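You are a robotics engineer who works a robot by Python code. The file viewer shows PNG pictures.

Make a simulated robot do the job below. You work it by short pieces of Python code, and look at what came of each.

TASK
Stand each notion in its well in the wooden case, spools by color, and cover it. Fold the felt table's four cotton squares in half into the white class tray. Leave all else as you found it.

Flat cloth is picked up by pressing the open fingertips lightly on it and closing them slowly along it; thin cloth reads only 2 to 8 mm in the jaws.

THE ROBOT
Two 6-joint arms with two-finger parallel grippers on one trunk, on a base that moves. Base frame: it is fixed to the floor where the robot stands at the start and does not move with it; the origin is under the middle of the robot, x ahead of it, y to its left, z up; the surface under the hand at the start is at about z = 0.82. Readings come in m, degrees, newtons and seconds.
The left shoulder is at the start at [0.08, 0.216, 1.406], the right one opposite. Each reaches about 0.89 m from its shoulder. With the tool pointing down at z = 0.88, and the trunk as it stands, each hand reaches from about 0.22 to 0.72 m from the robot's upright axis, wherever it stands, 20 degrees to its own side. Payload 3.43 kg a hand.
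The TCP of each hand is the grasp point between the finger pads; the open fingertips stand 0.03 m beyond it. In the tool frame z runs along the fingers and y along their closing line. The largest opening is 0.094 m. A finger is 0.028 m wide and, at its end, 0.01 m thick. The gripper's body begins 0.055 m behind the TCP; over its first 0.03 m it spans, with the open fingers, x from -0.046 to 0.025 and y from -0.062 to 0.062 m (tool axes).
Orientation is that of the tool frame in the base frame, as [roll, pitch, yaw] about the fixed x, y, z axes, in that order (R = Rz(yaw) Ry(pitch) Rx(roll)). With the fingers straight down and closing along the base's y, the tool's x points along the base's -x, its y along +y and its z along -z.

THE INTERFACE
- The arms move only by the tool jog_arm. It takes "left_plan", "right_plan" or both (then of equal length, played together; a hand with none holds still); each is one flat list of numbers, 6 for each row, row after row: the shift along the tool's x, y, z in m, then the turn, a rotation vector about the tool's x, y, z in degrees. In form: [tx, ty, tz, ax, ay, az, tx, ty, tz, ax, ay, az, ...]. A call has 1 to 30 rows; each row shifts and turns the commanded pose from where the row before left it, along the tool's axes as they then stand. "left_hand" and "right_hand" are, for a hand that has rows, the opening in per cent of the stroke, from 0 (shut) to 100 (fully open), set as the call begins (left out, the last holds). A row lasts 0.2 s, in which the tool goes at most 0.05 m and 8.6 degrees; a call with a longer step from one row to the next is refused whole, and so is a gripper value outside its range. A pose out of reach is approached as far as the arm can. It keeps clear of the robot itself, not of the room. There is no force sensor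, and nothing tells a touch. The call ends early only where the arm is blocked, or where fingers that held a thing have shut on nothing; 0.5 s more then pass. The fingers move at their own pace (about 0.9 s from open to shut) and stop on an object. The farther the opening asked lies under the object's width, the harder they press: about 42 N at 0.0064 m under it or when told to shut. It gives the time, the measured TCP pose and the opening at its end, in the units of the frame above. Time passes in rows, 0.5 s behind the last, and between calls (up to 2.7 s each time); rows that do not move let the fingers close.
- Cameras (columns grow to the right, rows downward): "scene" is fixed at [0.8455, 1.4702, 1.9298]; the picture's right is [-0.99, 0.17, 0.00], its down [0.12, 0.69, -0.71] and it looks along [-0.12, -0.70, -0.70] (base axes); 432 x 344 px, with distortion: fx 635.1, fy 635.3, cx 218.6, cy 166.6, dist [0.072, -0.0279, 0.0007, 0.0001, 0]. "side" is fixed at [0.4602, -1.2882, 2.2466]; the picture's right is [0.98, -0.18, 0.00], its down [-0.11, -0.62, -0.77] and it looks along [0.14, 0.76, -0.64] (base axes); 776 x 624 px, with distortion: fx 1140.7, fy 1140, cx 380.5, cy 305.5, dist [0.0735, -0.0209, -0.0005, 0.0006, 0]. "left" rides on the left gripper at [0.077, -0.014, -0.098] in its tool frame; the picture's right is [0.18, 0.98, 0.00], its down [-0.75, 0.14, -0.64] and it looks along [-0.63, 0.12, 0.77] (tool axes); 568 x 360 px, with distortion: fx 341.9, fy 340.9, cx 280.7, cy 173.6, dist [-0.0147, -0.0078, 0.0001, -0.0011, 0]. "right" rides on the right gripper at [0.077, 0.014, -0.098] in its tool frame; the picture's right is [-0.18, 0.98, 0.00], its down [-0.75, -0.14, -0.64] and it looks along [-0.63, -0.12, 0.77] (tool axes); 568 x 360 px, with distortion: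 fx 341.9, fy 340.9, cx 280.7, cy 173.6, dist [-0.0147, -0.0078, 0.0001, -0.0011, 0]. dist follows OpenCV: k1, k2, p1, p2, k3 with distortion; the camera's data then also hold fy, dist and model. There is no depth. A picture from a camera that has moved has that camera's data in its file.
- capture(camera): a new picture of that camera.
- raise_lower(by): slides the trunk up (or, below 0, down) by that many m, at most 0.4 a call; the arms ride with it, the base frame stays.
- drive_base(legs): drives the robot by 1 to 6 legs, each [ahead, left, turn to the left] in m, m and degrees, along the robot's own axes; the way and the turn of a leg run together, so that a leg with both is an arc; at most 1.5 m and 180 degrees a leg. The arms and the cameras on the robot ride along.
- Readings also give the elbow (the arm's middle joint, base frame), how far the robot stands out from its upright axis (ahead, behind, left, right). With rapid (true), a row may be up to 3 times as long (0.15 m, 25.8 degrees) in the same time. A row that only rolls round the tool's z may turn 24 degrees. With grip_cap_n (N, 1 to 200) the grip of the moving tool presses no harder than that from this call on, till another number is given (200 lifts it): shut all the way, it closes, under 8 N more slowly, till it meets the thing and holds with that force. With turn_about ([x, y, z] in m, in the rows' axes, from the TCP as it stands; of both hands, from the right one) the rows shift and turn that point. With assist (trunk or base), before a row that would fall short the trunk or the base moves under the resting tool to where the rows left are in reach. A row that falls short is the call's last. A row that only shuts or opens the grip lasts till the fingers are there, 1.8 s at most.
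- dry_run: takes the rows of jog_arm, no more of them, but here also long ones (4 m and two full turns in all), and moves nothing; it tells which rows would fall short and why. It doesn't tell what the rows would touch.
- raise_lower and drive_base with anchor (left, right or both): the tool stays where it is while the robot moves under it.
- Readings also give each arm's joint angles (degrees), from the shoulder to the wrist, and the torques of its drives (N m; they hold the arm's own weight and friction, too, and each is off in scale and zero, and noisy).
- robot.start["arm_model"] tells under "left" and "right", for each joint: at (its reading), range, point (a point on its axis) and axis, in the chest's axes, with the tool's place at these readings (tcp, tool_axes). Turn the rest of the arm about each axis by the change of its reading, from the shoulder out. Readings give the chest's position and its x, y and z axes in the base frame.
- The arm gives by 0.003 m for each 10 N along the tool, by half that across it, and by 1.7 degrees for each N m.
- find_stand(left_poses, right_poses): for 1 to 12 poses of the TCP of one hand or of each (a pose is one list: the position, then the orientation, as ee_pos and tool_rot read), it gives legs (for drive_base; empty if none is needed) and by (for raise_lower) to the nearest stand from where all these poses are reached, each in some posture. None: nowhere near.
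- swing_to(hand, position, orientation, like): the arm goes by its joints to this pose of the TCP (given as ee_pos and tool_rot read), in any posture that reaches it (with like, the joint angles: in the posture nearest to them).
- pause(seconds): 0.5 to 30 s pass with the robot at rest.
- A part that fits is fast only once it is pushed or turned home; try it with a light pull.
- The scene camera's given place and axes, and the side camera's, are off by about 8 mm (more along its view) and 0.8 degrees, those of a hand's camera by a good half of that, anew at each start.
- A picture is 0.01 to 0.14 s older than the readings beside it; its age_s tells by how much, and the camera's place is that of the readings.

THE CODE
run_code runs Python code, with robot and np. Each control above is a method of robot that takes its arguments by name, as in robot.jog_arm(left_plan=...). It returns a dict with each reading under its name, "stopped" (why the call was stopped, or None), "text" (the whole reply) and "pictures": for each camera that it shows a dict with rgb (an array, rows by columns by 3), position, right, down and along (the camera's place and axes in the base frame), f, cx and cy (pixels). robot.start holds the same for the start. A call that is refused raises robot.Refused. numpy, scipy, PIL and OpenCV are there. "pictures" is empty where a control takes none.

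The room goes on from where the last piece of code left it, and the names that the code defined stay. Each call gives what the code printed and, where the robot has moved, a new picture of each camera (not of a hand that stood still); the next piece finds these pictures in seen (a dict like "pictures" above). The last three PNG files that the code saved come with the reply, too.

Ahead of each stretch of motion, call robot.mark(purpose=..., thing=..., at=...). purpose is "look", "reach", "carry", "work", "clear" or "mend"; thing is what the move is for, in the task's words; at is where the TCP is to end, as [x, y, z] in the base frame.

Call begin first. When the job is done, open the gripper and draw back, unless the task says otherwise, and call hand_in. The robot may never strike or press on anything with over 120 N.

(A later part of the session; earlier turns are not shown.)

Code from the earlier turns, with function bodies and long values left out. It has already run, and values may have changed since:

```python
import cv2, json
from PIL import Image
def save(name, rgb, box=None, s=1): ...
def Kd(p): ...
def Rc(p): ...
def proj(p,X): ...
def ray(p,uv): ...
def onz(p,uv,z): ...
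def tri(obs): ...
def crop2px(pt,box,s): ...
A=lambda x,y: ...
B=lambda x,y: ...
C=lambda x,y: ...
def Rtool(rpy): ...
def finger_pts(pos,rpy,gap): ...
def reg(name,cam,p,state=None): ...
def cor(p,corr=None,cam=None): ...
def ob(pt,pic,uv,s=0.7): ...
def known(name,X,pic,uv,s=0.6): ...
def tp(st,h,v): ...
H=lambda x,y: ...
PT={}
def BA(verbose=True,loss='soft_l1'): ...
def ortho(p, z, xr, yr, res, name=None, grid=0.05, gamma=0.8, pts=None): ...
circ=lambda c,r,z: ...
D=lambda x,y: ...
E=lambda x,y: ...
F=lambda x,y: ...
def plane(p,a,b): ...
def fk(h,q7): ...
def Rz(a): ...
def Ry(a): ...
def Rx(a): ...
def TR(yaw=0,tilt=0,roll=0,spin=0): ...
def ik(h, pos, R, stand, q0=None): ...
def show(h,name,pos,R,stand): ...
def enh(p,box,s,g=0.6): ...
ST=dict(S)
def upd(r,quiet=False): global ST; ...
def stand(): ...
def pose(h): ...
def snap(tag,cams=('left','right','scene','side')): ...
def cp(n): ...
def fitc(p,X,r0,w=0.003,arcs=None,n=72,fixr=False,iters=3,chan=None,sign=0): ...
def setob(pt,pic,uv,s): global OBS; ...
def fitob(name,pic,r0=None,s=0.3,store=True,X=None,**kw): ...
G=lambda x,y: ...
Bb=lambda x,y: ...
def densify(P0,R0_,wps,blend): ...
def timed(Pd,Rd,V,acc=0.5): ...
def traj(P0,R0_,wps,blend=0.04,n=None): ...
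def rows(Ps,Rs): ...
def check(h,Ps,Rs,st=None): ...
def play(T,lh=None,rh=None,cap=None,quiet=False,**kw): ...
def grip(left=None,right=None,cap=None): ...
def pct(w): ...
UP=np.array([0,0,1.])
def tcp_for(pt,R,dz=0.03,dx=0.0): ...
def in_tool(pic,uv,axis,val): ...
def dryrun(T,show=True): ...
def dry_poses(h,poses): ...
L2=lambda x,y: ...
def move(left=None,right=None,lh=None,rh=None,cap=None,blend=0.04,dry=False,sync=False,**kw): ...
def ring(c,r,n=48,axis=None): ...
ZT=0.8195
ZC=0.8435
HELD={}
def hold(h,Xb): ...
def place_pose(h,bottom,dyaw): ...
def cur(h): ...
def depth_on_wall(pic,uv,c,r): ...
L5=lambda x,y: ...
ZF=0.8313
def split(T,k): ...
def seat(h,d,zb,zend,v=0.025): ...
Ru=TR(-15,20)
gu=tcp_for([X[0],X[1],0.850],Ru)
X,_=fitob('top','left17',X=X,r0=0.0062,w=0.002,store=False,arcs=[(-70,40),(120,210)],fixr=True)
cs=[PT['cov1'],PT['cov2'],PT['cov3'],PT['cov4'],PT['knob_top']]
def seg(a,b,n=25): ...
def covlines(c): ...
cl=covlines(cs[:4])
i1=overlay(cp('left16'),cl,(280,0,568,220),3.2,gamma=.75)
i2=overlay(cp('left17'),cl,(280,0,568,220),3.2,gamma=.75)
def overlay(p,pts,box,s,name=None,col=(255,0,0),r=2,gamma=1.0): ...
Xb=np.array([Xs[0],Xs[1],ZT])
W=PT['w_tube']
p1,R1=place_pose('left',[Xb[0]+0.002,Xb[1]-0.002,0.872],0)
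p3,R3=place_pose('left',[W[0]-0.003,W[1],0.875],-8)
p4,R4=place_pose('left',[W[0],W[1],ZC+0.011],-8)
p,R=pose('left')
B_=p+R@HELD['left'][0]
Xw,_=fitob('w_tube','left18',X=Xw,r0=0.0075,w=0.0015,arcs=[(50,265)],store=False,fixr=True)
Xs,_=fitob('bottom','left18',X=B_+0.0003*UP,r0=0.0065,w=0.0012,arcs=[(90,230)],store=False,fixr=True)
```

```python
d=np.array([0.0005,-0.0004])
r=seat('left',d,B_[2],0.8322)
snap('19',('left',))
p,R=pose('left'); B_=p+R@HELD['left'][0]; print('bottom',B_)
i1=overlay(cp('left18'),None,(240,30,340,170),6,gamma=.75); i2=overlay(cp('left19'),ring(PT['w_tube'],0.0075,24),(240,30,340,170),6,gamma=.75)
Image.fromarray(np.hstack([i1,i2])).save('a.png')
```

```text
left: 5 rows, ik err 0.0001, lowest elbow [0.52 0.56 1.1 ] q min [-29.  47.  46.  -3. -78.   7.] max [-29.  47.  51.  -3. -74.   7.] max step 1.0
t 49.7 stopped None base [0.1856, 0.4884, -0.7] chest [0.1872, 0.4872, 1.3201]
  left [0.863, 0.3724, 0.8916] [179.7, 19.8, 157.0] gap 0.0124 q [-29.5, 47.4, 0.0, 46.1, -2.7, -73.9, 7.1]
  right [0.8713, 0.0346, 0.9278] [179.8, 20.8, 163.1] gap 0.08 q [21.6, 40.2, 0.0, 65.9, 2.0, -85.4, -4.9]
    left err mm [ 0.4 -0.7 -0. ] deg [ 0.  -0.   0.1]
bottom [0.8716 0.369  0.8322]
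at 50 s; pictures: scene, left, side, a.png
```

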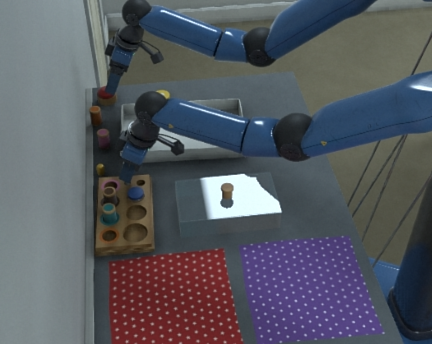

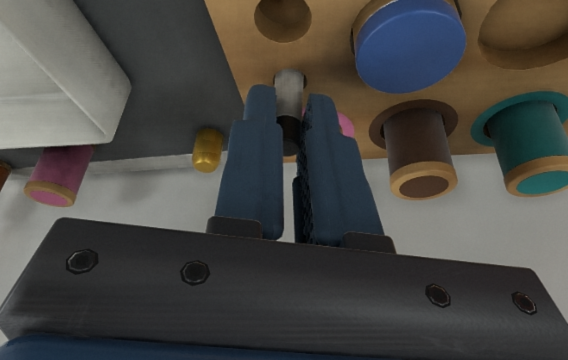

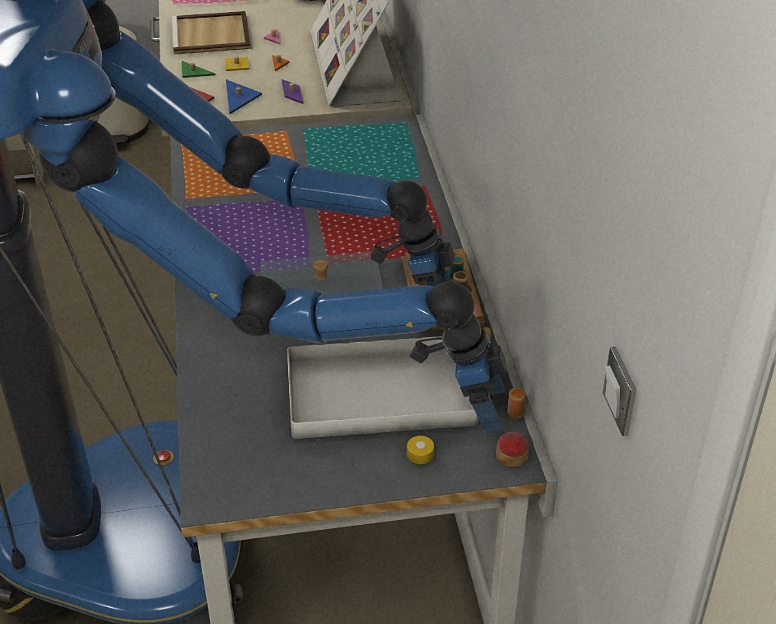

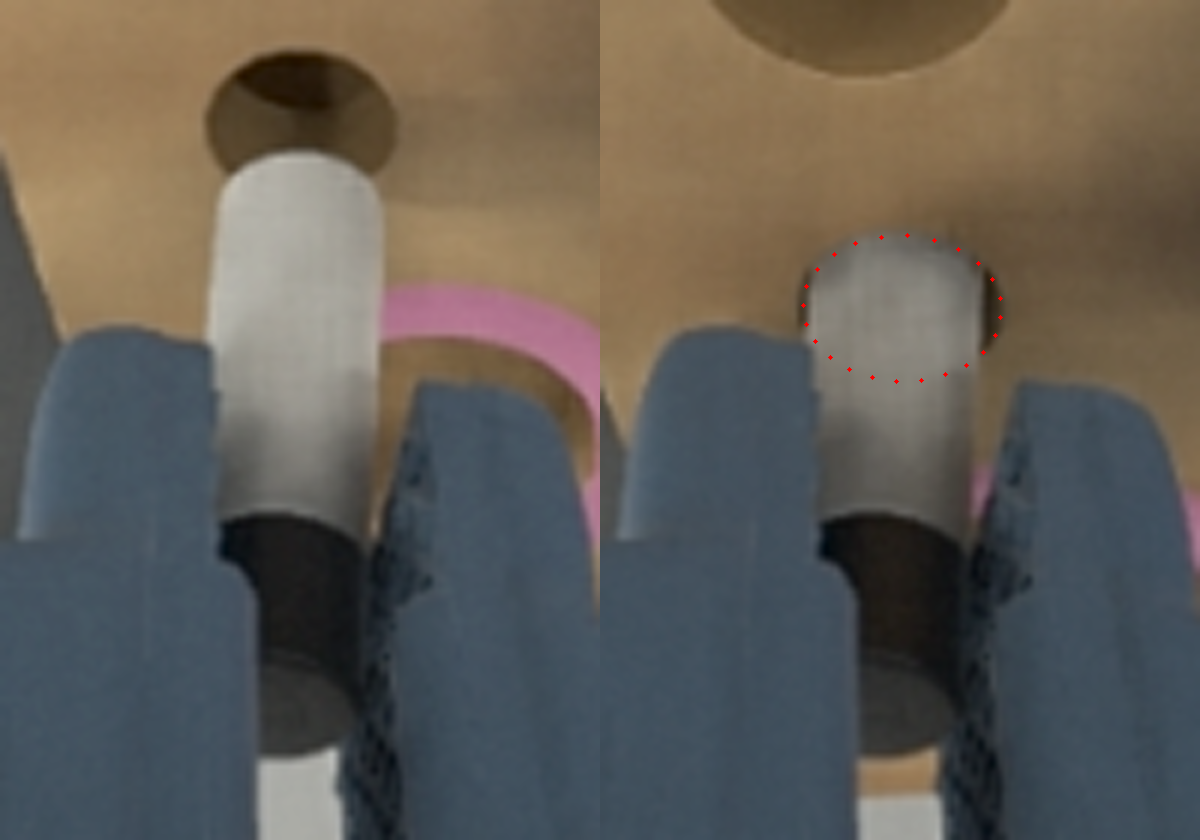

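```python
p,R=pose('left')
robot.mark(purpose='clear',thing='needle tube',at=[0.64,0.68,0.96])
r=grip(left=pct(0.022))
snap('20',('left','right','side','scene'))
Xp,rp=fitob('pin_b','right20',X=[0.906,0.0015,ZT+0.0005],r0=0.027,w=0.004,arcs=[(90,250)],store=False)
Xp,rp=fitob('pin_b','right20',X=Xp,r0=0.027,w=0.003,arcs=[(90,250)],store=False,fixr=True)
fitob('pin_b','side20',X=Xp,r0=0.027,w=0.003,arcs=[(180,340)],store=False,fixr=True)
fitob('pin_b','scene20',X=Xp,r0=0.027,w=0.003,arcs=[(20,170)],store=False,fixr=True)
overlay(cp('right20'),np.vstack([ring(Xp,0.027),ring(Xp+0.02*UP,0.027)]),(180,0,320,140),7,'a.png',gamma=.7)
Th=PT['thimble_top']; Xk,_=fitob('pink_top','left20',r0=0.011,w=0.003,store=False)
ims=[overlay(cp(n),np.vstack([ring([Th[0],Th[1],ZT],0.0095,24),ring(Th,0.007,16)]),b,8,gamma=.7) for n,b in (('left20',(175,110,240,190)),('left11',(55,55,120,135)))]
Image.fromarray(np.hstack(ims)).save('b.png')
```

```text
t 50.3 stopped None base [0.1856, 0.4884, -0.7] chest [0.1871, 0.4872, 1.3201]
  left [0.8624, 0.3723, 0.8915] [179.7, 19.8, 157.0] gap 0.0223 q [-29.5, 47.3, 0.0, 46.3, -2.7, -74.0, 7.2]
  right [0.8712, 0.0347, 0.9278] [179.8, 20.8, 163.1] gap 0.08 q [21.6, 40.2, 0.0, 65.9, 2.0, -85.4, -4.9]
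    left err mm [-0.6 -0.1 -0.1] deg [0. 0. 0.]
pin_b      right20   [0.9069 0.0002 0.82  ] r 0.0271 rms 0.12mm d [ 0.9 -1.3]
pin_b      right20   [0.9067 0.0003 0.82  ] r 0.0270 rms 0.13mm d [-0.1  0.1]
pin_b      side20    [0.9068 0.0017 0.82  ] r 0.0270 rms 0.19mm d [0.1 1.4]
pin_b      scene20   [ 0.906  -0.0005  0.82  ] r 0.0270 rms 0.90mm d [-0.8 -0.8]
pink_top   left20    [0.9222 0.1976 0.8673] r 0.0117 rms 0.54mm d [ 1.4 -0.9]
at 50 s; pictures: scene, left, side, a.png, b.png
```

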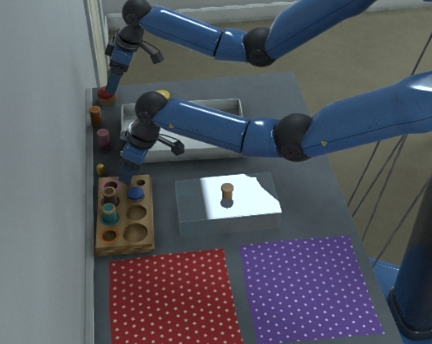

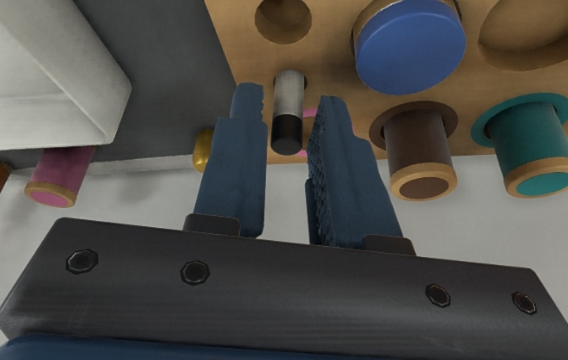

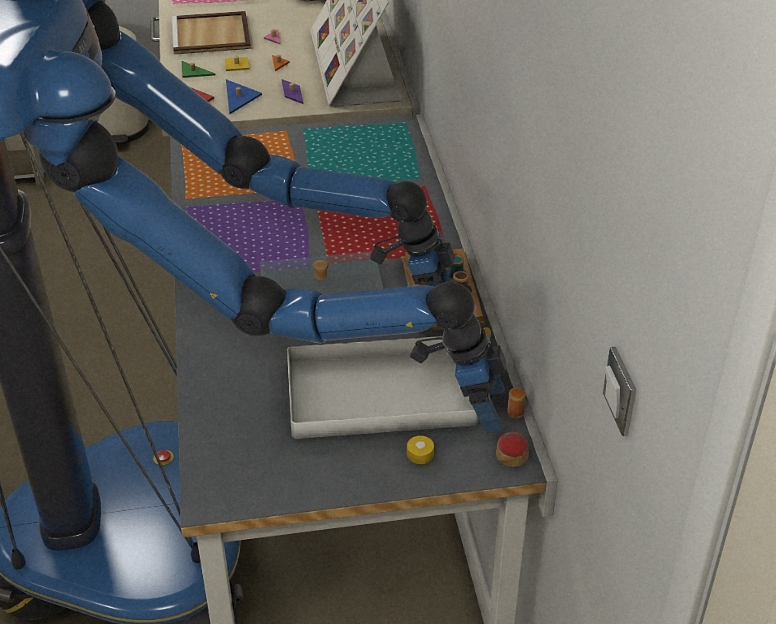

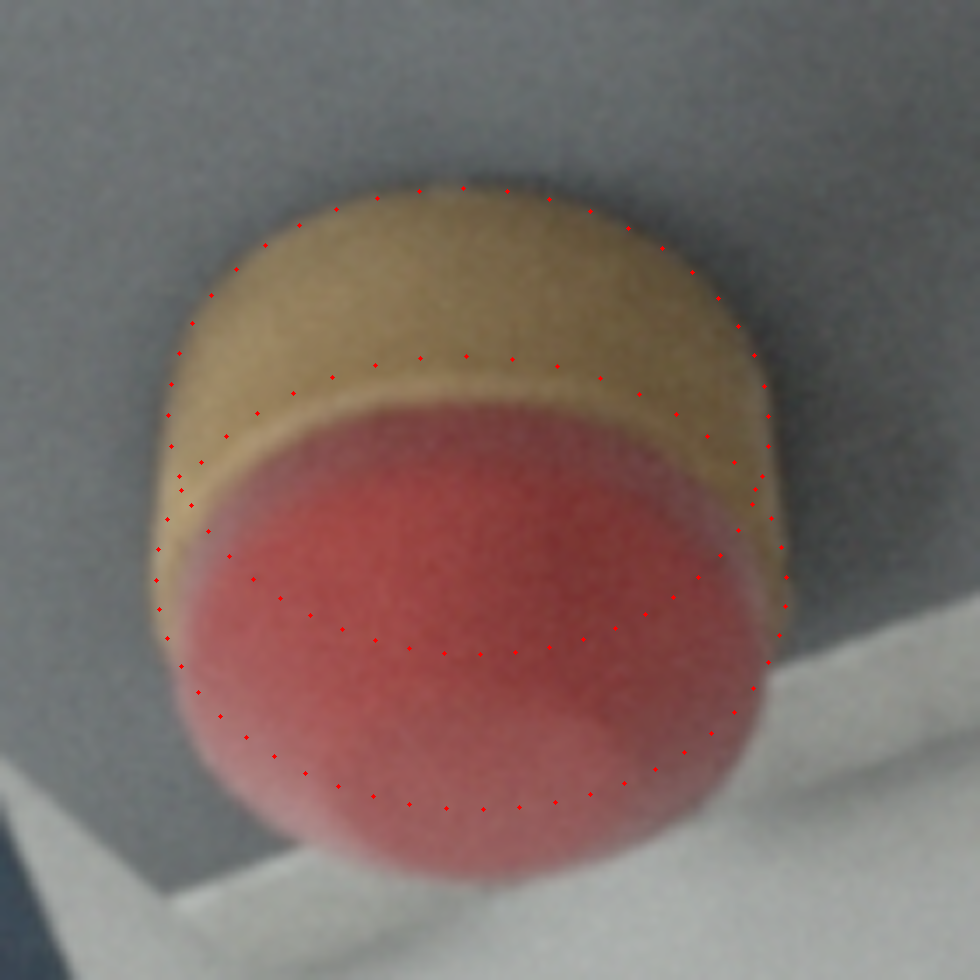

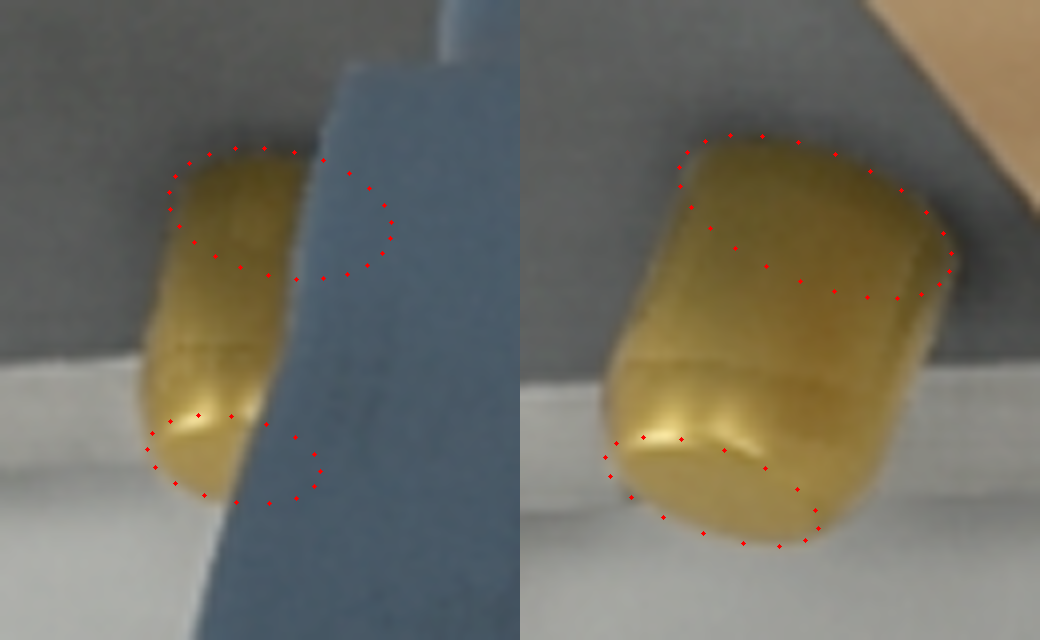

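```python
p,R=pose('left')
Rp=TR(-18,22); gp=tcp_for([0.9067,0.0005,0.8335],Rp,dx=0.006)
robot.mark(purpose='reach',thing='pincushion',at=[float(x) for x in gp])
r=move(left=[(p+np.array([-0.006,0.002,0.055]),R,0.12),(np.array([0.66,0.69,0.965]),TR(-32,20))],
       right=[(gp+0.035*UP,Rp,0.08),(gp,Rp,0.05)],rh=pct(0.07),blend=0.025)
snap('21',('right','left'))
Xp,rp=fitob('pin_b','right21',X=Xp,r0=0.027,w=0.003,arcs=[(95,240)],store=False,fixr=True)
p,R=pose('right'); print('in tool',R.T@(Xp+0.014*UP-p))
overlay(cp('right21'),np.vstack([ring(Xp,0.027),ring(Xp+0.022*UP,0.027)]),(150,0,430,200),4,'a.png',gamma=.7)
```

```text
left: 13 rows, ik err 0.0117, lowest elbow [0.35 0.71 0.96] q min [ -30.    7.   46.   -3. -115.  -29.] max [  5.  47. 127.  13. -74.   7.] max step 11.0
right: 7 rows, ik err 0.0000, lowest elbow [0.51 0.17 1.07] q min [ 22.  40.  36.   2. -85.  -6.] max [ 23.  49.  66.   2. -64.  -5.] max step 6.0
Traceback (most recent call last):
  File "code39", line 5, in <module>
    r=move(left=[(p+np.array([-0.006,0.002,0.055]),R,0.12),(np.array([0.66,0.69,0.965]),TR(-32,20))],
  File "code20", line 17, in move
    assert 'fall short' not in d,d
           ^^^^^^^^^^^^^^^^^^^^^
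AssertionError: left hand would fall short: row 13 (row 13: joint 5 at its end (1 is at the shoulder); short by 0.012 m and 0.0 degrees; the last pose is in reach with the trunk moved by 0.05 m; with assist the robot looks for a place from which the rows are in reach)
at 50 s; pictures: scene, side
```

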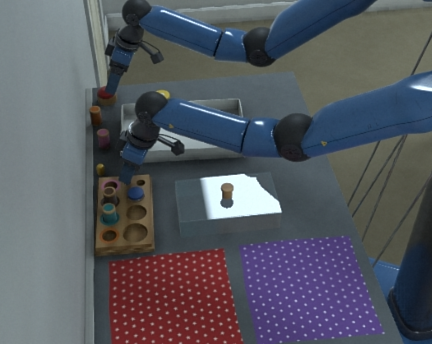

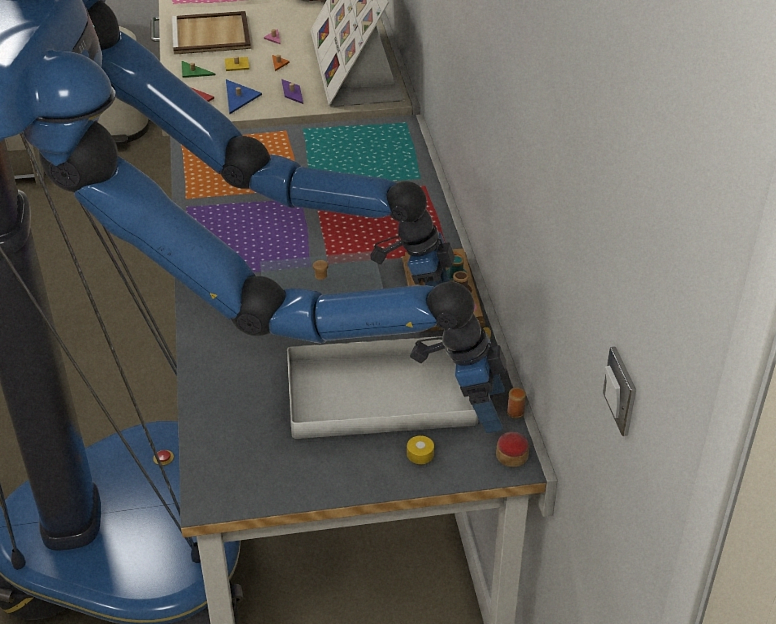

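```python
robot.mark(purpose='reach',thing='pincushion',at=[float(x) for x in gp])
r=move(left=[(p+np.array([-0.006,0.002,0.055]),R,0.12),(np.array([0.735,0.72,0.945]),TR(-30,20))],
       right=[(gp+0.035*UP,Rp,0.08),(gp,Rp,0.05)],rh=pct(0.07),blend=0.025)
snap('21',('right','left'))
Xp,rp=fitob('pin_b','right21',X=Xp,r0=0.027,w=0.003,arcs=[(95,240)],store=False,fixr=True)
p,R=pose('right'); print('in tool',R.T@(Xp+0.014*UP-p))
overlay(cp('right21'),np.vstack([ring(Xp,0.027),ring(Xp+0.022*UP,0.027)]),(150,0,430,200),4,'a.png',gamma=.7)
```

```text
left: 12 rows, ik err 0.0000, lowest elbow [0.4  0.72 0.98] q min [ -30.   15.   46.   -3. -110.  -31.] max [  8.  47. 111.  13. -74.   7.] max step 10.0
right: 7 rows, ik err 0.0000, lowest elbow [0.51 0.17 1.07] q min [ 22.  40.  36.   2. -85.  -6.] max [ 23.  49.  66.   2. -64.  -5.] max step 6.0
t 53.1 stopped None base [0.1856, 0.4884, -0.7] chest [0.1871, 0.4874, 1.3201]
  left [0.7355, 0.7209, 0.9432] [-179.6, 20.6, 150.1] gap 0.0223 q [8.1, 15.0, 0.0, 110.7, 13.4, -108.9, -31.5]
  right [0.9012, 0.0022, 0.8641] [-179.9, 21.9, 161.8] gap 0.0699 q [23.2, 49.5, 0.0, 36.6, 2.1, -64.3, -5.8]
    left err mm [ 0.5  0.9 -1.8] deg [-0.62 -0.33 -0.04]
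    right err mm [-0.1 -0.1  0.5] deg [-0.06  0.12 -0.24]
pin_b      right21   [ 0.9067 -0.0001  0.82  ] r 0.0270 rms 0.09mm d [-0.  -0.4]
in tool [ 0.0057 -0.0004  0.0301]
at 53 s; pictures: scene, right, left, side, a.png
```

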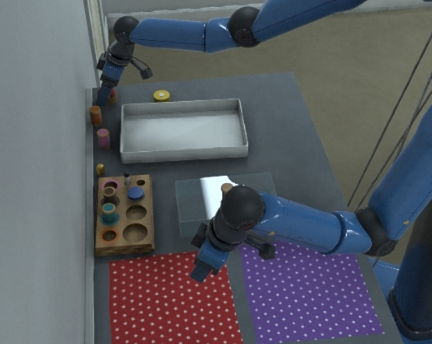

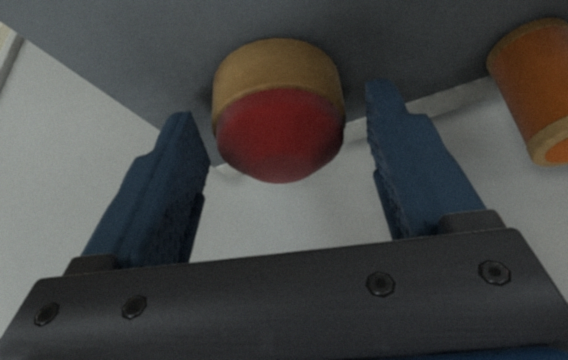

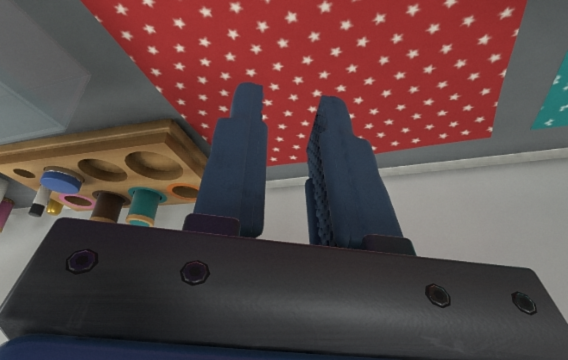

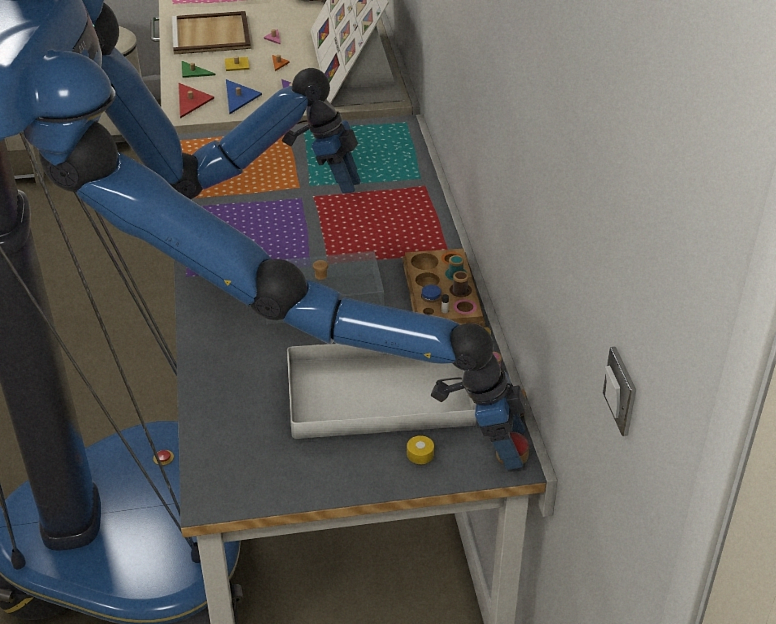

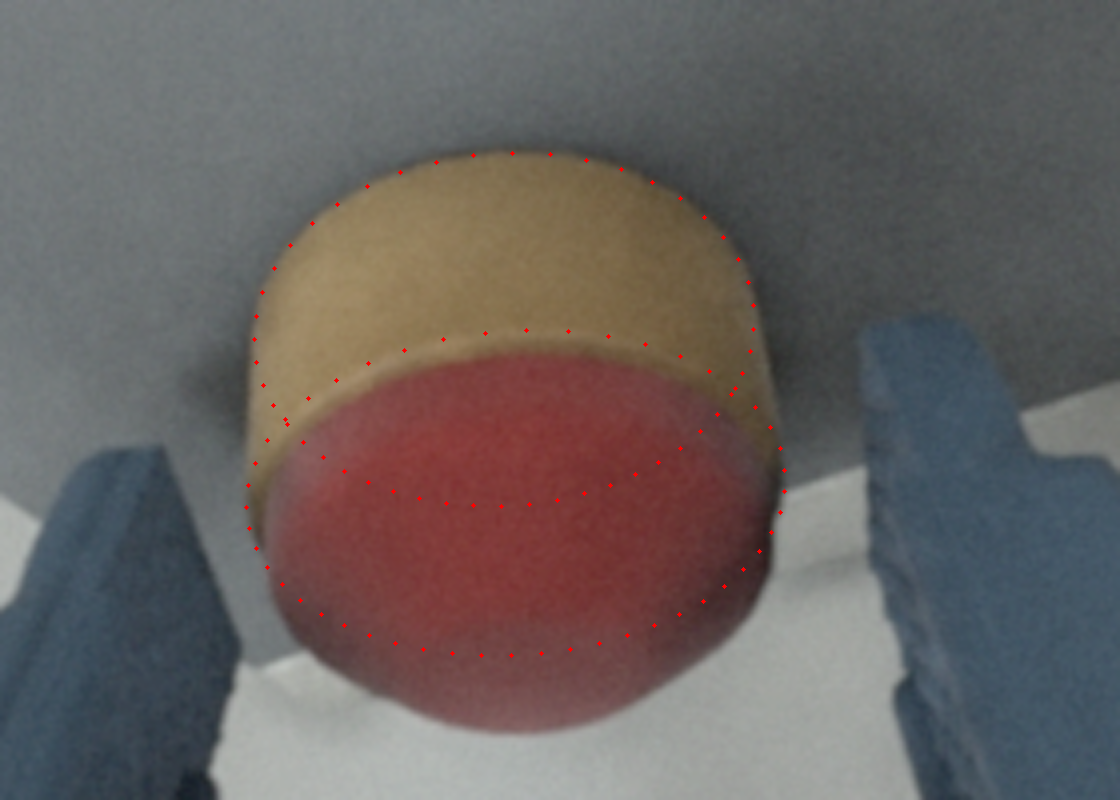

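```python
r=grip(right=0,cap=18)
snap('22',('right',))
Xp,rp=fitob('pin_b','right22',X=Xp,r0=0.027,w=0.002,arcs=[(105,230)],store=False,fixr=True)
Xb=np.array([Xp[0],Xp[1],ZT]); hold('right',Xb)
W=PT['w_big']
p1,R1=place_pose('right',[Xb[0]-0.008,Xb[1]+0.003,0.897],0)
p2,R2=place_pose('right',[0.865,0.27,0.902],18)
p3,R3=place_pose('right',[W[0]-0.001,W[1]-0.002,0.90],36)
p4,R4=place_pose('right',[W[0],W[1],ZC+0.010],36)
robot.mark(purpose='carry',thing='pincushion',at=[float(x) for x in place_pose('right',[W[0],W[1],ZF],36)[0]])
r=move(right=[(p1,R1,0.15),(p2,R2),(p3,R3),(p4,R4,0.07)],blend=0.025)
snap('23',('right','left'))
p,R=pose('right'); B_=p+R@HELD['right'][0]; print('bottom',B_,'axis',R@HELD['right'][2])
Xw,_=fitob('w_big','right23',r0=0.028,w=0.003,arcs=[(125,275)],store=False,fixr=True)
Xs,_=fitob('bottom','right23',X=B_+0.0005*UP,r0=0.027,w=0.0015,arcs=[(140,265)],store=False,fixr=True)
overlay(cp('right23'),np.vstack([ring(Xs,0.027),ring(Xw,0.028)]),(150,0,430,200),4,'a.png',gamma=.7)
overlay(cp('left23'),np.vstack([ring(Xs,0.027),ring(Xw,0.028)]),(60,110,240,240),6,'b.png',gamma=.7)
```

```text
t 55.3 stopped None base [0.1856, 0.4884, -0.7] chest [0.1871, 0.4873, 1.3201]
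  left [0.7356, 0.7204, 0.9431] [-179.7, 20.4, 150.1] gap 0.0223 q [8.0, 15.1, 0.0, 110.7, 13.2, -109.0, -31.4]
  right [0.9017, 0.0022, 0.8642] [-179.9, 22.1, 161.8] gap 0.0522 q [23.1, 49.4, 0.0, 36.8, 2.1, -64.2, -5.8]
    right err mm [0.5 0.  0.1] deg [-0.06 -0.19 -0.  ]
pin_b      right22   [0.9078 0.     0.82  ] r 0.0270 rms 0.07mm d [1.1 0.1]
right: 19 rows, ik err 0.0001, lowest elbow [0.48 0.28 1.03] q min [-25.  31.  37.  -3. -95.  -6.] max [ 23.  49.  86.   2. -64.   6.] max step 8.0
t 59.6 stopped None base [0.1856, 0.4884, -0.6] chest [0.1872, 0.4874, 1.3201]
  left [0.7357, 0.7205, 0.943] [-179.7, 20.4, 150.1] gap 0.0223 q [8.0, 15.1, 0.0, 110.7, 13.2, -109.0, -31.4]
  right [0.8569, 0.529, 0.8975] [180.0, 21.9, -162.0] gap 0.0522 q [-24.7, 37.6, 0.0, 64.8, -2.4, -80.6, 6.3]
    right err mm [-0.6  0.5 -0.7] deg [0.03 0.22 0.24]
bottom [0.863  0.5309 0.8528] axis [ 0.0038 -0.0005  1.    ]
w_big      right23   [0.864  0.5296 0.8433] r 0.0280 rms 0.10mm d [ 0.2 -0.8]
bottom     right23   [0.863  0.5308 0.8533] r 0.0270 rms 0.09mm d [ 0.1 -0.1]
at 60 s; pictures: scene, right, side, a.png, b.png
```

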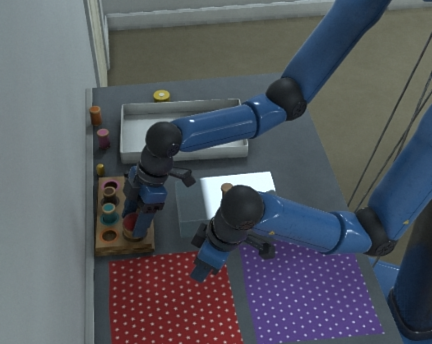

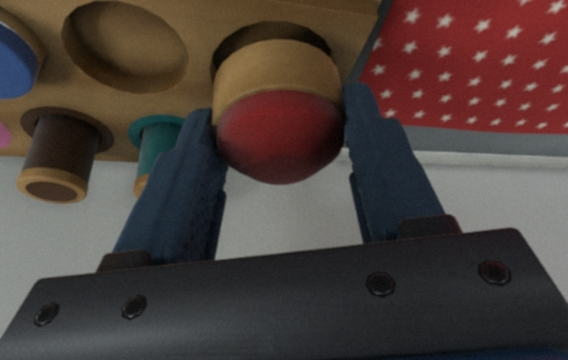

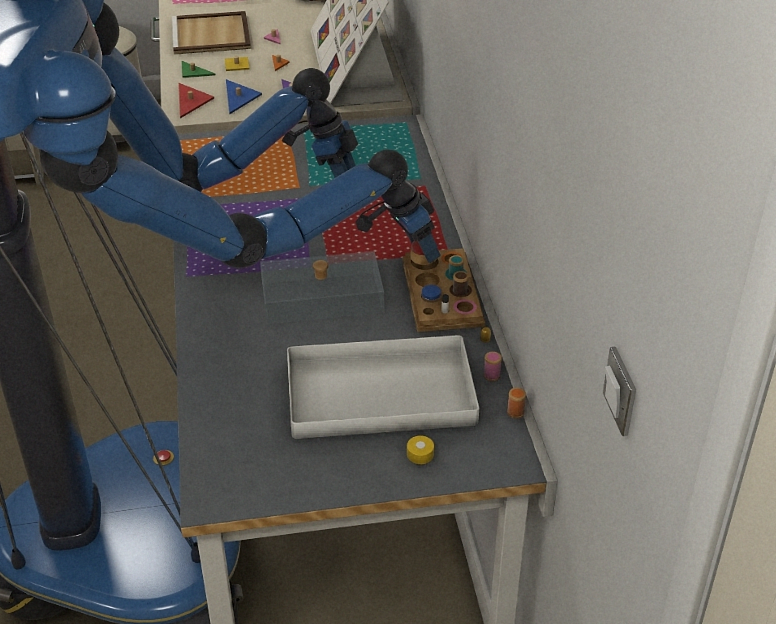

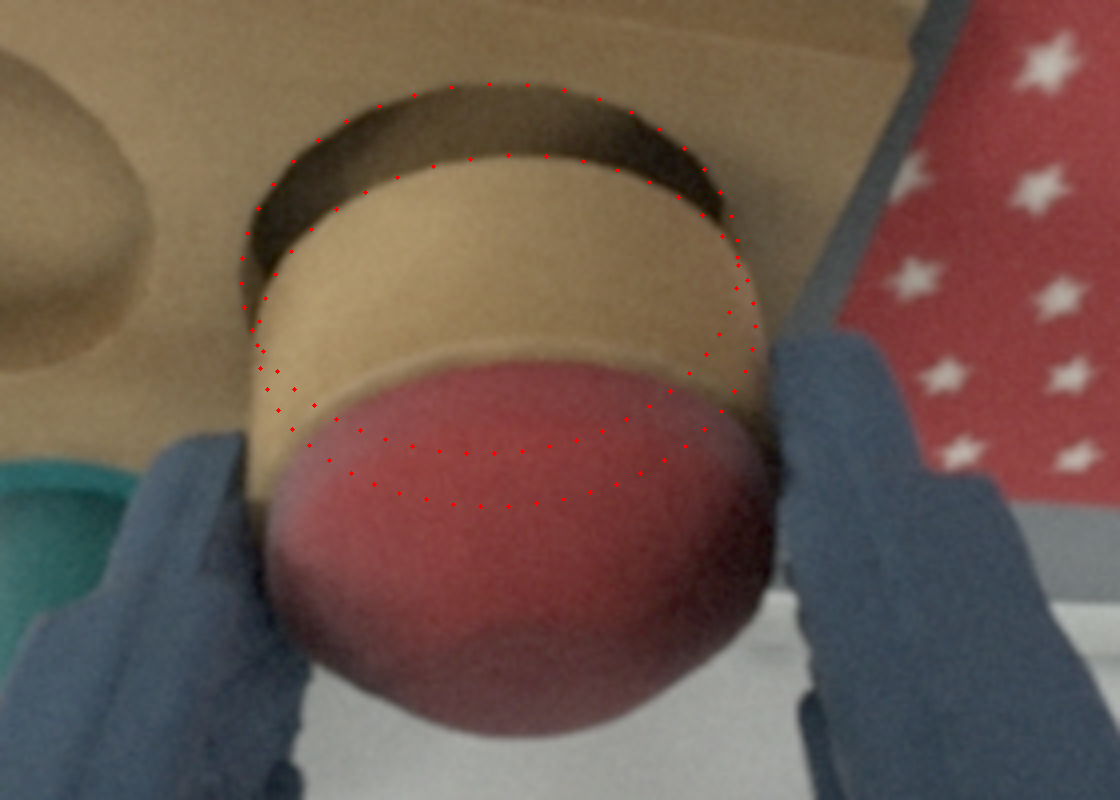

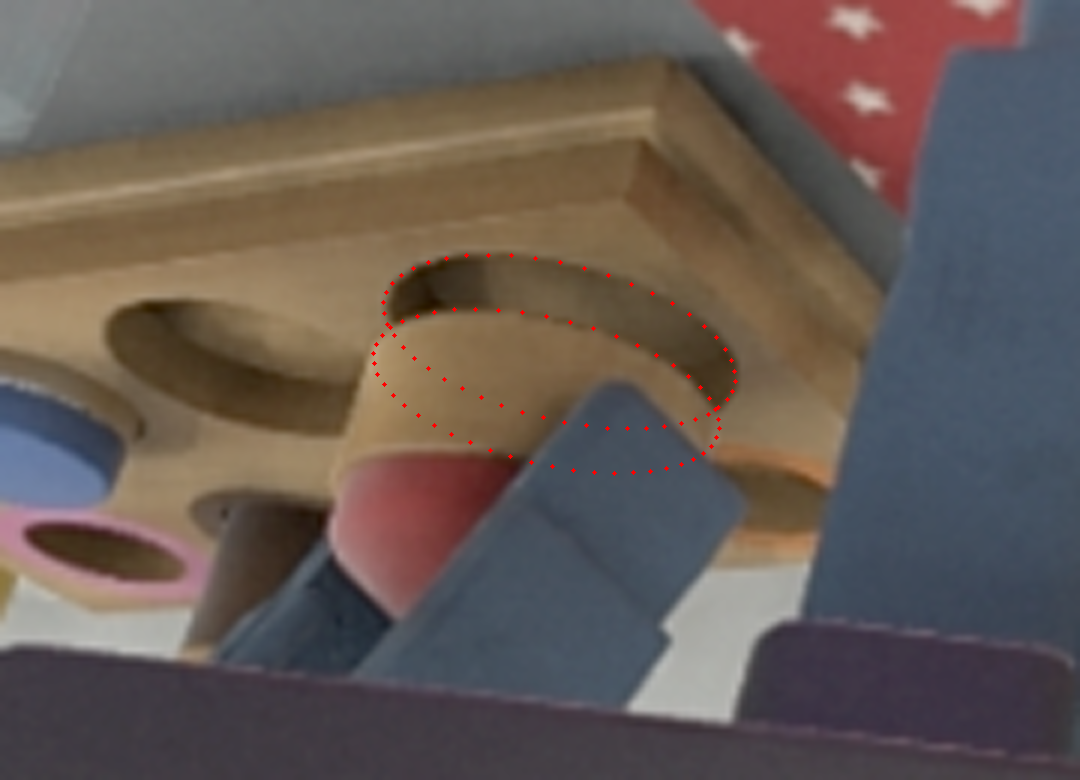

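```python
d=Xw[:2]-Xs[:2]
r=seat('right',d,B_[2],0.8338)
snap('24',('right','left'))
p,R=pose('right'); B_=p+R@HELD['right'][0]; print('bottom',B_,ST['right_joint torques'])
overlay(cp('left24'),np.vstack([ring(B_+0.022*UP,0.027),ring(W,0.028)]),(60,110,240,240),6,'b.png',gamma=.7)
```

```text
right: 5 rows, ik err 0.0000, lowest elbow [0.49 0.37 1.06] q min [-25.  37.  62.  -2. -81.   6.] max [-25.  38.  65.  -2. -77.   6.] max step 1.0
t 60.9 stopped None base [0.1856, 0.4884, -0.7] chest [0.1872, 0.4874, 1.3201]
  left [0.7357, 0.7205, 0.943] [-179.7, 20.4, 150.1] gap 0.0223 q [8.0, 15.1, 0.0, 110.7, 13.2, -109.0, -31.4]
  right [0.8582, 0.528, 0.8785] [180.0, 21.9, -162.0] gap 0.0522 q [-24.5, 37.6, 0.0, 61.5, -2.4, -77.3, 6.3]
    right err mm [ 0.3  0.2 -0. ] deg [-0.  0. -0.]
bottom [0.8643 0.5299 0.8338] [-0.24, 21.12, 0.09, 7.52, -0.14, 0.32, 0.09]
at 61 s; pictures: scene, right, side, b.png
```

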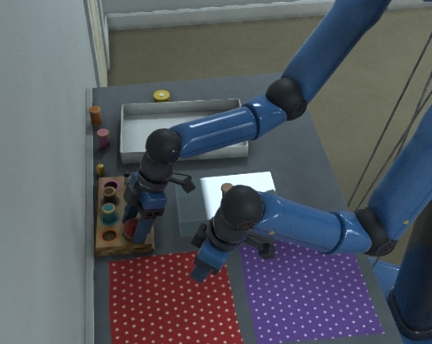

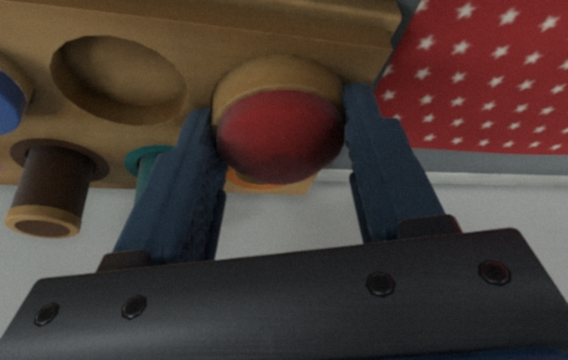

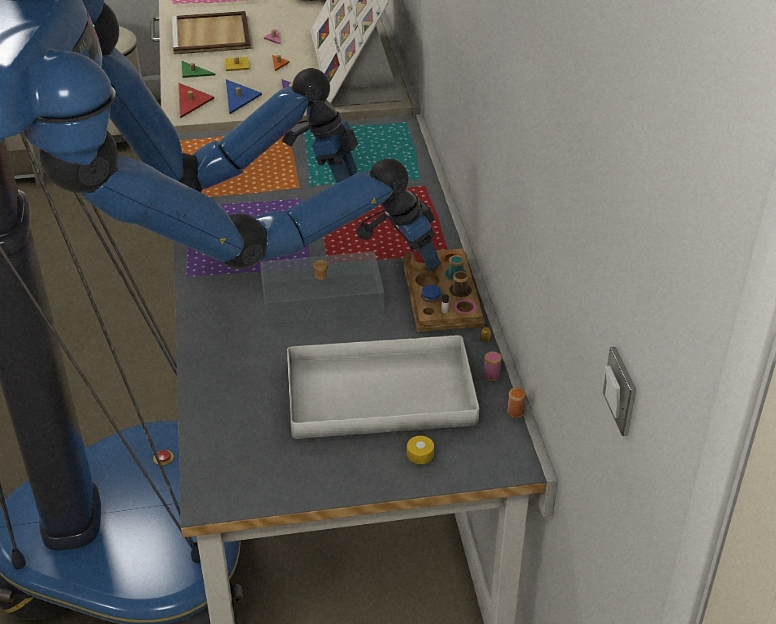

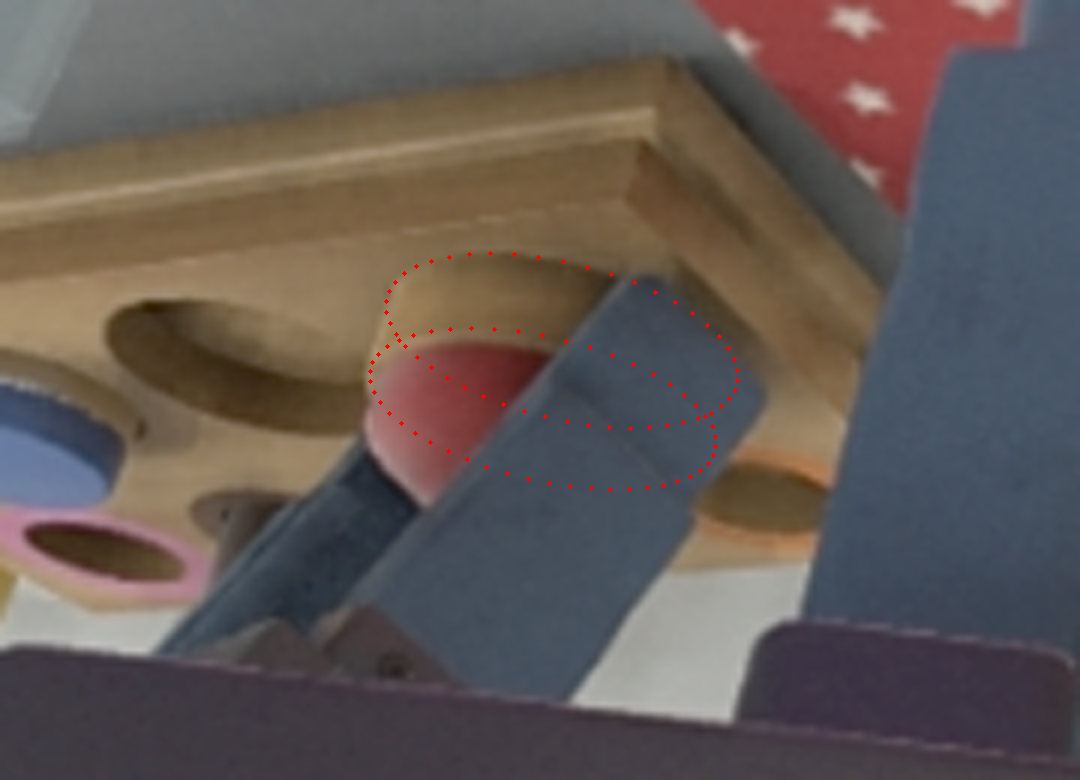

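```python
p,R=pose('right')
robot.mark(purpose='clear',thing='pincushion',at=[float(x) for x in p+0.05*UP])
r=grip(right=pct(0.060))
Ry_=TR(-14,16); gy=tcp_for([0.7537,0.0292,0.8345],Ry_,dx=0.004)
robot.mark(purpose='reach',thing='tape measure',at=[float(x) for x in gy])
r=move(right=[(p+np.array([-0.006,-0.002,0.06]),R,0.12),(np.array([0.81,0.27,0.935]),TR(2,19)),(gy+0.06*UP,Ry_),(gy+0.022*UP,Ry_,0.08)],blend=0.025)
snap('25',('right','left'))
Xy,ry=fitob('tape_b','right25',X=[0.7537,0.0292,ZT+0.0005],r0=0.023,w=0.003,arcs=[(95,240)],store=False)
Xy,ry=fitob('tape_b','right25',X=Xy,r0=0.023,w=0.002,arcs=[(95,240)],store=False,fixr=True)
fitob('tape_top','right25',r0=0.0075,w=0.003,store=False)
overlay(cp('right25'),np.vstack([ring(Xy,0.023),ring(Xy+0.0225*UP,0.023)]),(150,0,450,200),4,'a.png',gamma=.7)
```

```text
t 61.7 stopped None base [0.1856, 0.4884, -0.7] chest [0.187, 0.4874, 1.3201]
  left [0.7356, 0.7205, 0.9431] [-179.7, 20.4, 150.1] gap 0.0223 q [8.0, 15.1, 0.0, 110.7, 13.2, -109.0, -31.4]
  right [0.8584, 0.5281, 0.8786] [180.0, 21.9, -162.0] gap 0.0603 q [-24.5, 37.6, 0.0, 61.4, -2.4, -77.3, 6.3]
    right err mm [0.2 0.1 0.1] deg [0. 0. 0.]
right: 18 rows, ik err 0.0000, lowest elbow [0.43 0.23 1.  ] q min [ -25.   23.   61.   -2. -103.  -13.] max [ 28.  38.  97.   4. -77.   6.] max step 5.0
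t 65.7 stopped None base [0.1856, 0.4884, -0.7] chest [0.1871, 0.4871, 1.3201]
  left [0.7356, 0.7203, 0.9431] [-179.7, 20.4, 150.1] gap 0.0223 q [8.0, 15.1, 0.0, 110.7, 13.2, -109.0, -31.4]
  right [0.7473, 0.0299, 0.887] [-179.7, 16.3, 166.0] gap 0.0603 q [27.6, 22.7, 0.0, 89.2, 3.7, -95.9, -13.1]
    right err mm [-2.1 -0.4  0.6] deg [-0.35 -0.22 -0.08]
tape_b     right25   [0.7542 0.0293 0.82  ] r 0.0231 rms 0.08mm d [0.5 0.1]
tape_b     right25   [0.754  0.0293 0.82  ] r 0.0230 rms 0.07mm d [-0.2  0. ]
tape_top   right25   [0.7539 0.0293 0.8428] r 0.0081 rms 0.10mm d [ 0.1 -0.7]
at 66 s; pictures: scene, right, side, a.png
```

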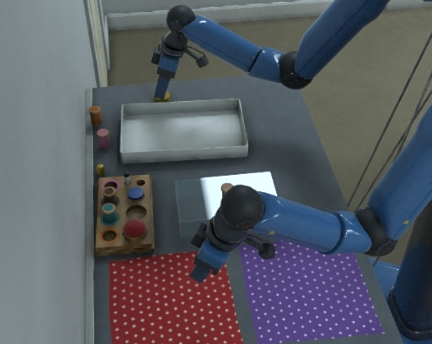

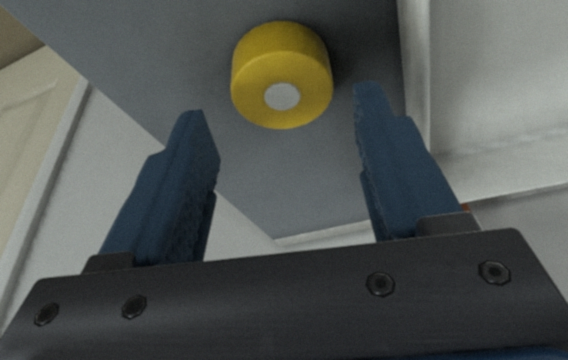

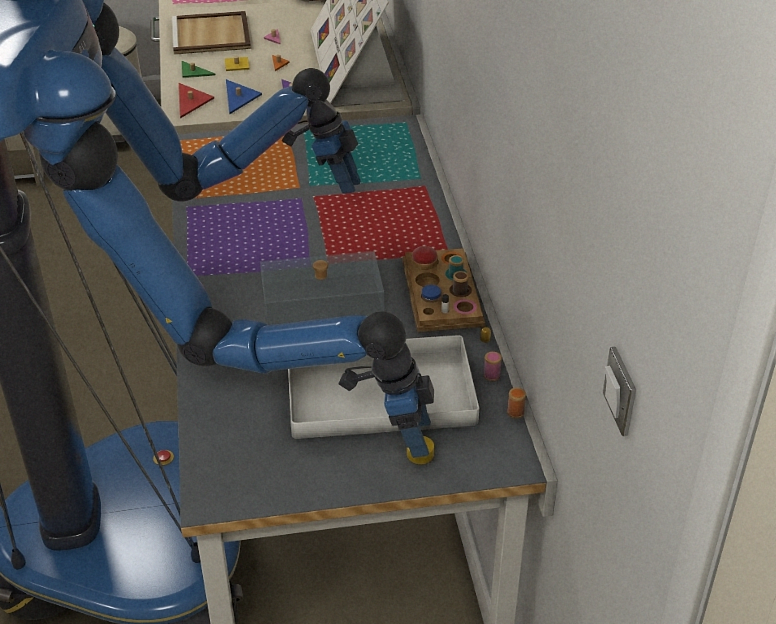

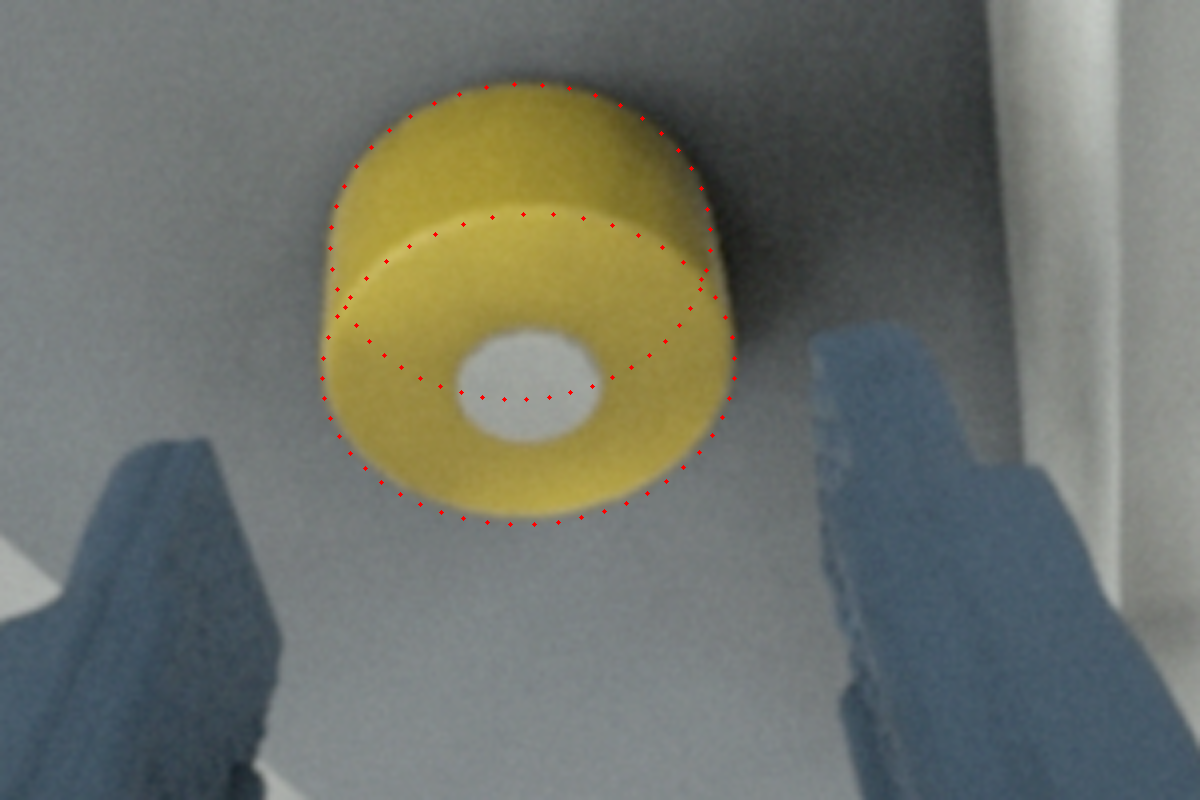

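```python
gy=tcp_for([Xy[0],Xy[1],0.8333],Ry_,dx=0.004)
r=move(right=[(gy,Ry_,0.06)])
r=grip(right=0,cap=18)
snap('26',('right',))
Xy,ry=fitob('tape_b','right26',X=Xy,r0=0.023,w=0.002,arcs=[(105,235)],store=False,fixr=True)
Xb=np.array([Xy[0],Xy[1],ZT]); hold('right',Xb)
W=PT['w_mid']
p1,R1=place_pose('right',[Xb[0]+0.006,Xb[1]+0.002,0.89],0)
p2,R2=place_pose('right',[0.82,0.25,0.90],35)
p3,R3=place_pose('right',[W[0]-0.001,W[1]-0.002,0.90],71)
p4,R4=place_pose('right',[W[0],W[1],ZC+0.010],71)
robot.mark(purpose='carry',thing='tape measure',at=[float(x) for x in place_pose('right',[W[0],W[1],ZF],71)[0]])
r=move(right=[(p1,R1,0.15),(p2,R2),(p3,R3),(p4,R4,0.07)],blend=0.02)
snap('27',('right','left'))
p,R=pose('right'); B_=p+R@HELD['right'][0]; print('bottom',B_,'axis',R@HELD['right'][2])
Xw,_=fitob('w_mid','right27',r0=0.024,w=0.003,arcs=[(165,315)],store=False,fixr=True)
Xs,_=fitob('bottom','right27',X=B_+0.0005*UP,r0=0.023,w=0.0015,arcs=[(180,305)],store=False,fixr=True)
overlay(cp('right27'),np.vstack([ring(Xs,0.023),ring(Xw,0.024)]),(150,0,430,200),4,'a.png',gamma=.7)
overlay(cp('left27'),np.vstack([ring(Xs,0.023),ring(Xw,0.024)]),(20,110,200,240),6,'b.png',gamma=.7)
```

```text
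right: 3 rows, ik err 0.0001, lowest elbow [0.42 0.19 1.  ] q min [ 27.  22.  85.   4. -96. -13.] max [ 28.  23.  89.   4. -92. -13.] max step 1.0
t 66.7 stopped None base [0.1856, 0.4884, -0.7] chest [0.187, 0.4873, 1.3201]
  left [0.7356, 0.7205, 0.9431] [-179.7, 20.4, 150.1] gap 0.0223 q [8.0, 15.1, 0.0, 110.7, 13.2, -109.0, -31.4]
  right [0.7498, 0.0313, 0.8638] [179.8, 15.7, 165.9] gap 0.0603 q [27.5, 22.5, 0.0, 85.3, 3.9, -92.5, -13.0]
    right err mm [0.  0.9 0.6] deg [ 0.26  0.24 -0.05]
t 68.8 stopped None base [0.1856, 0.4884, -0.7] chest [0.1868, 0.4875, 1.3202]
  left [0.7354, 0.7205, 0.9432] [-179.7, 20.4, 150.1] gap 0.0223 q [8.0, 15.1, 0.0, 110.7, 13.2, -109.0, -31.4]
  right [0.7494, 0.0307, 0.8643] [179.8, 15.8, 165.9] gap 0.0442 q [27.6, 22.5, 0.0, 85.4, 3.9, -92.6, -13.1]
    right err mm [-0.4 -0.6  0.5] deg [-0.02 -0.1  -0.  ]
tape_b     right26   [0.7535 0.0297 0.82  ] r 0.0230 rms 0.07mm d [-0.5  0.4]
right: 17 rows, ik err 0.0000, lowest elbow [0.42 0.19 1.  ] q min [ -15.   22.   62.    4. -105.  -41.] max [ 28.  41.  94.  11. -90. -12.] max step 5.0
t 72.9 stopped None base [0.1856, 0.4884, -0.7] chest [0.1871, 0.4875, 1.3201]
  left [0.7356, 0.7206, 0.943] [-179.7, 20.4, 150.2] gap 0.0223 q [8.0, 15.1, 0.0, 110.7, 13.2, -109.0, -31.4]
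  right [0.8549, 0.4667, 0.8965] [179.8, 15.9, -123.2] gap 0.0442 q [-15.2, 39.7, 0.0, 62.1, 10.7, -90.0, -40.9]
    right err mm [ 0.1  0.6 -1.8] deg [ 0.08 -0.05 -0.1 ]
bottom [0.8572 0.4703 0.8517] axis [-0.001  -0.0015  1.    ]
w_mid      right27   [0.8569 0.4689 0.8433] r 0.0240 rms 0.09mm d [-0.2 -0.7]
bottom     right27   [0.8571 0.4703 0.8522] r 0.0230 rms 0.05mm d [-0.1 -0.1]
at 73 s; pictures: scene, right, side, a.png, b.png
```

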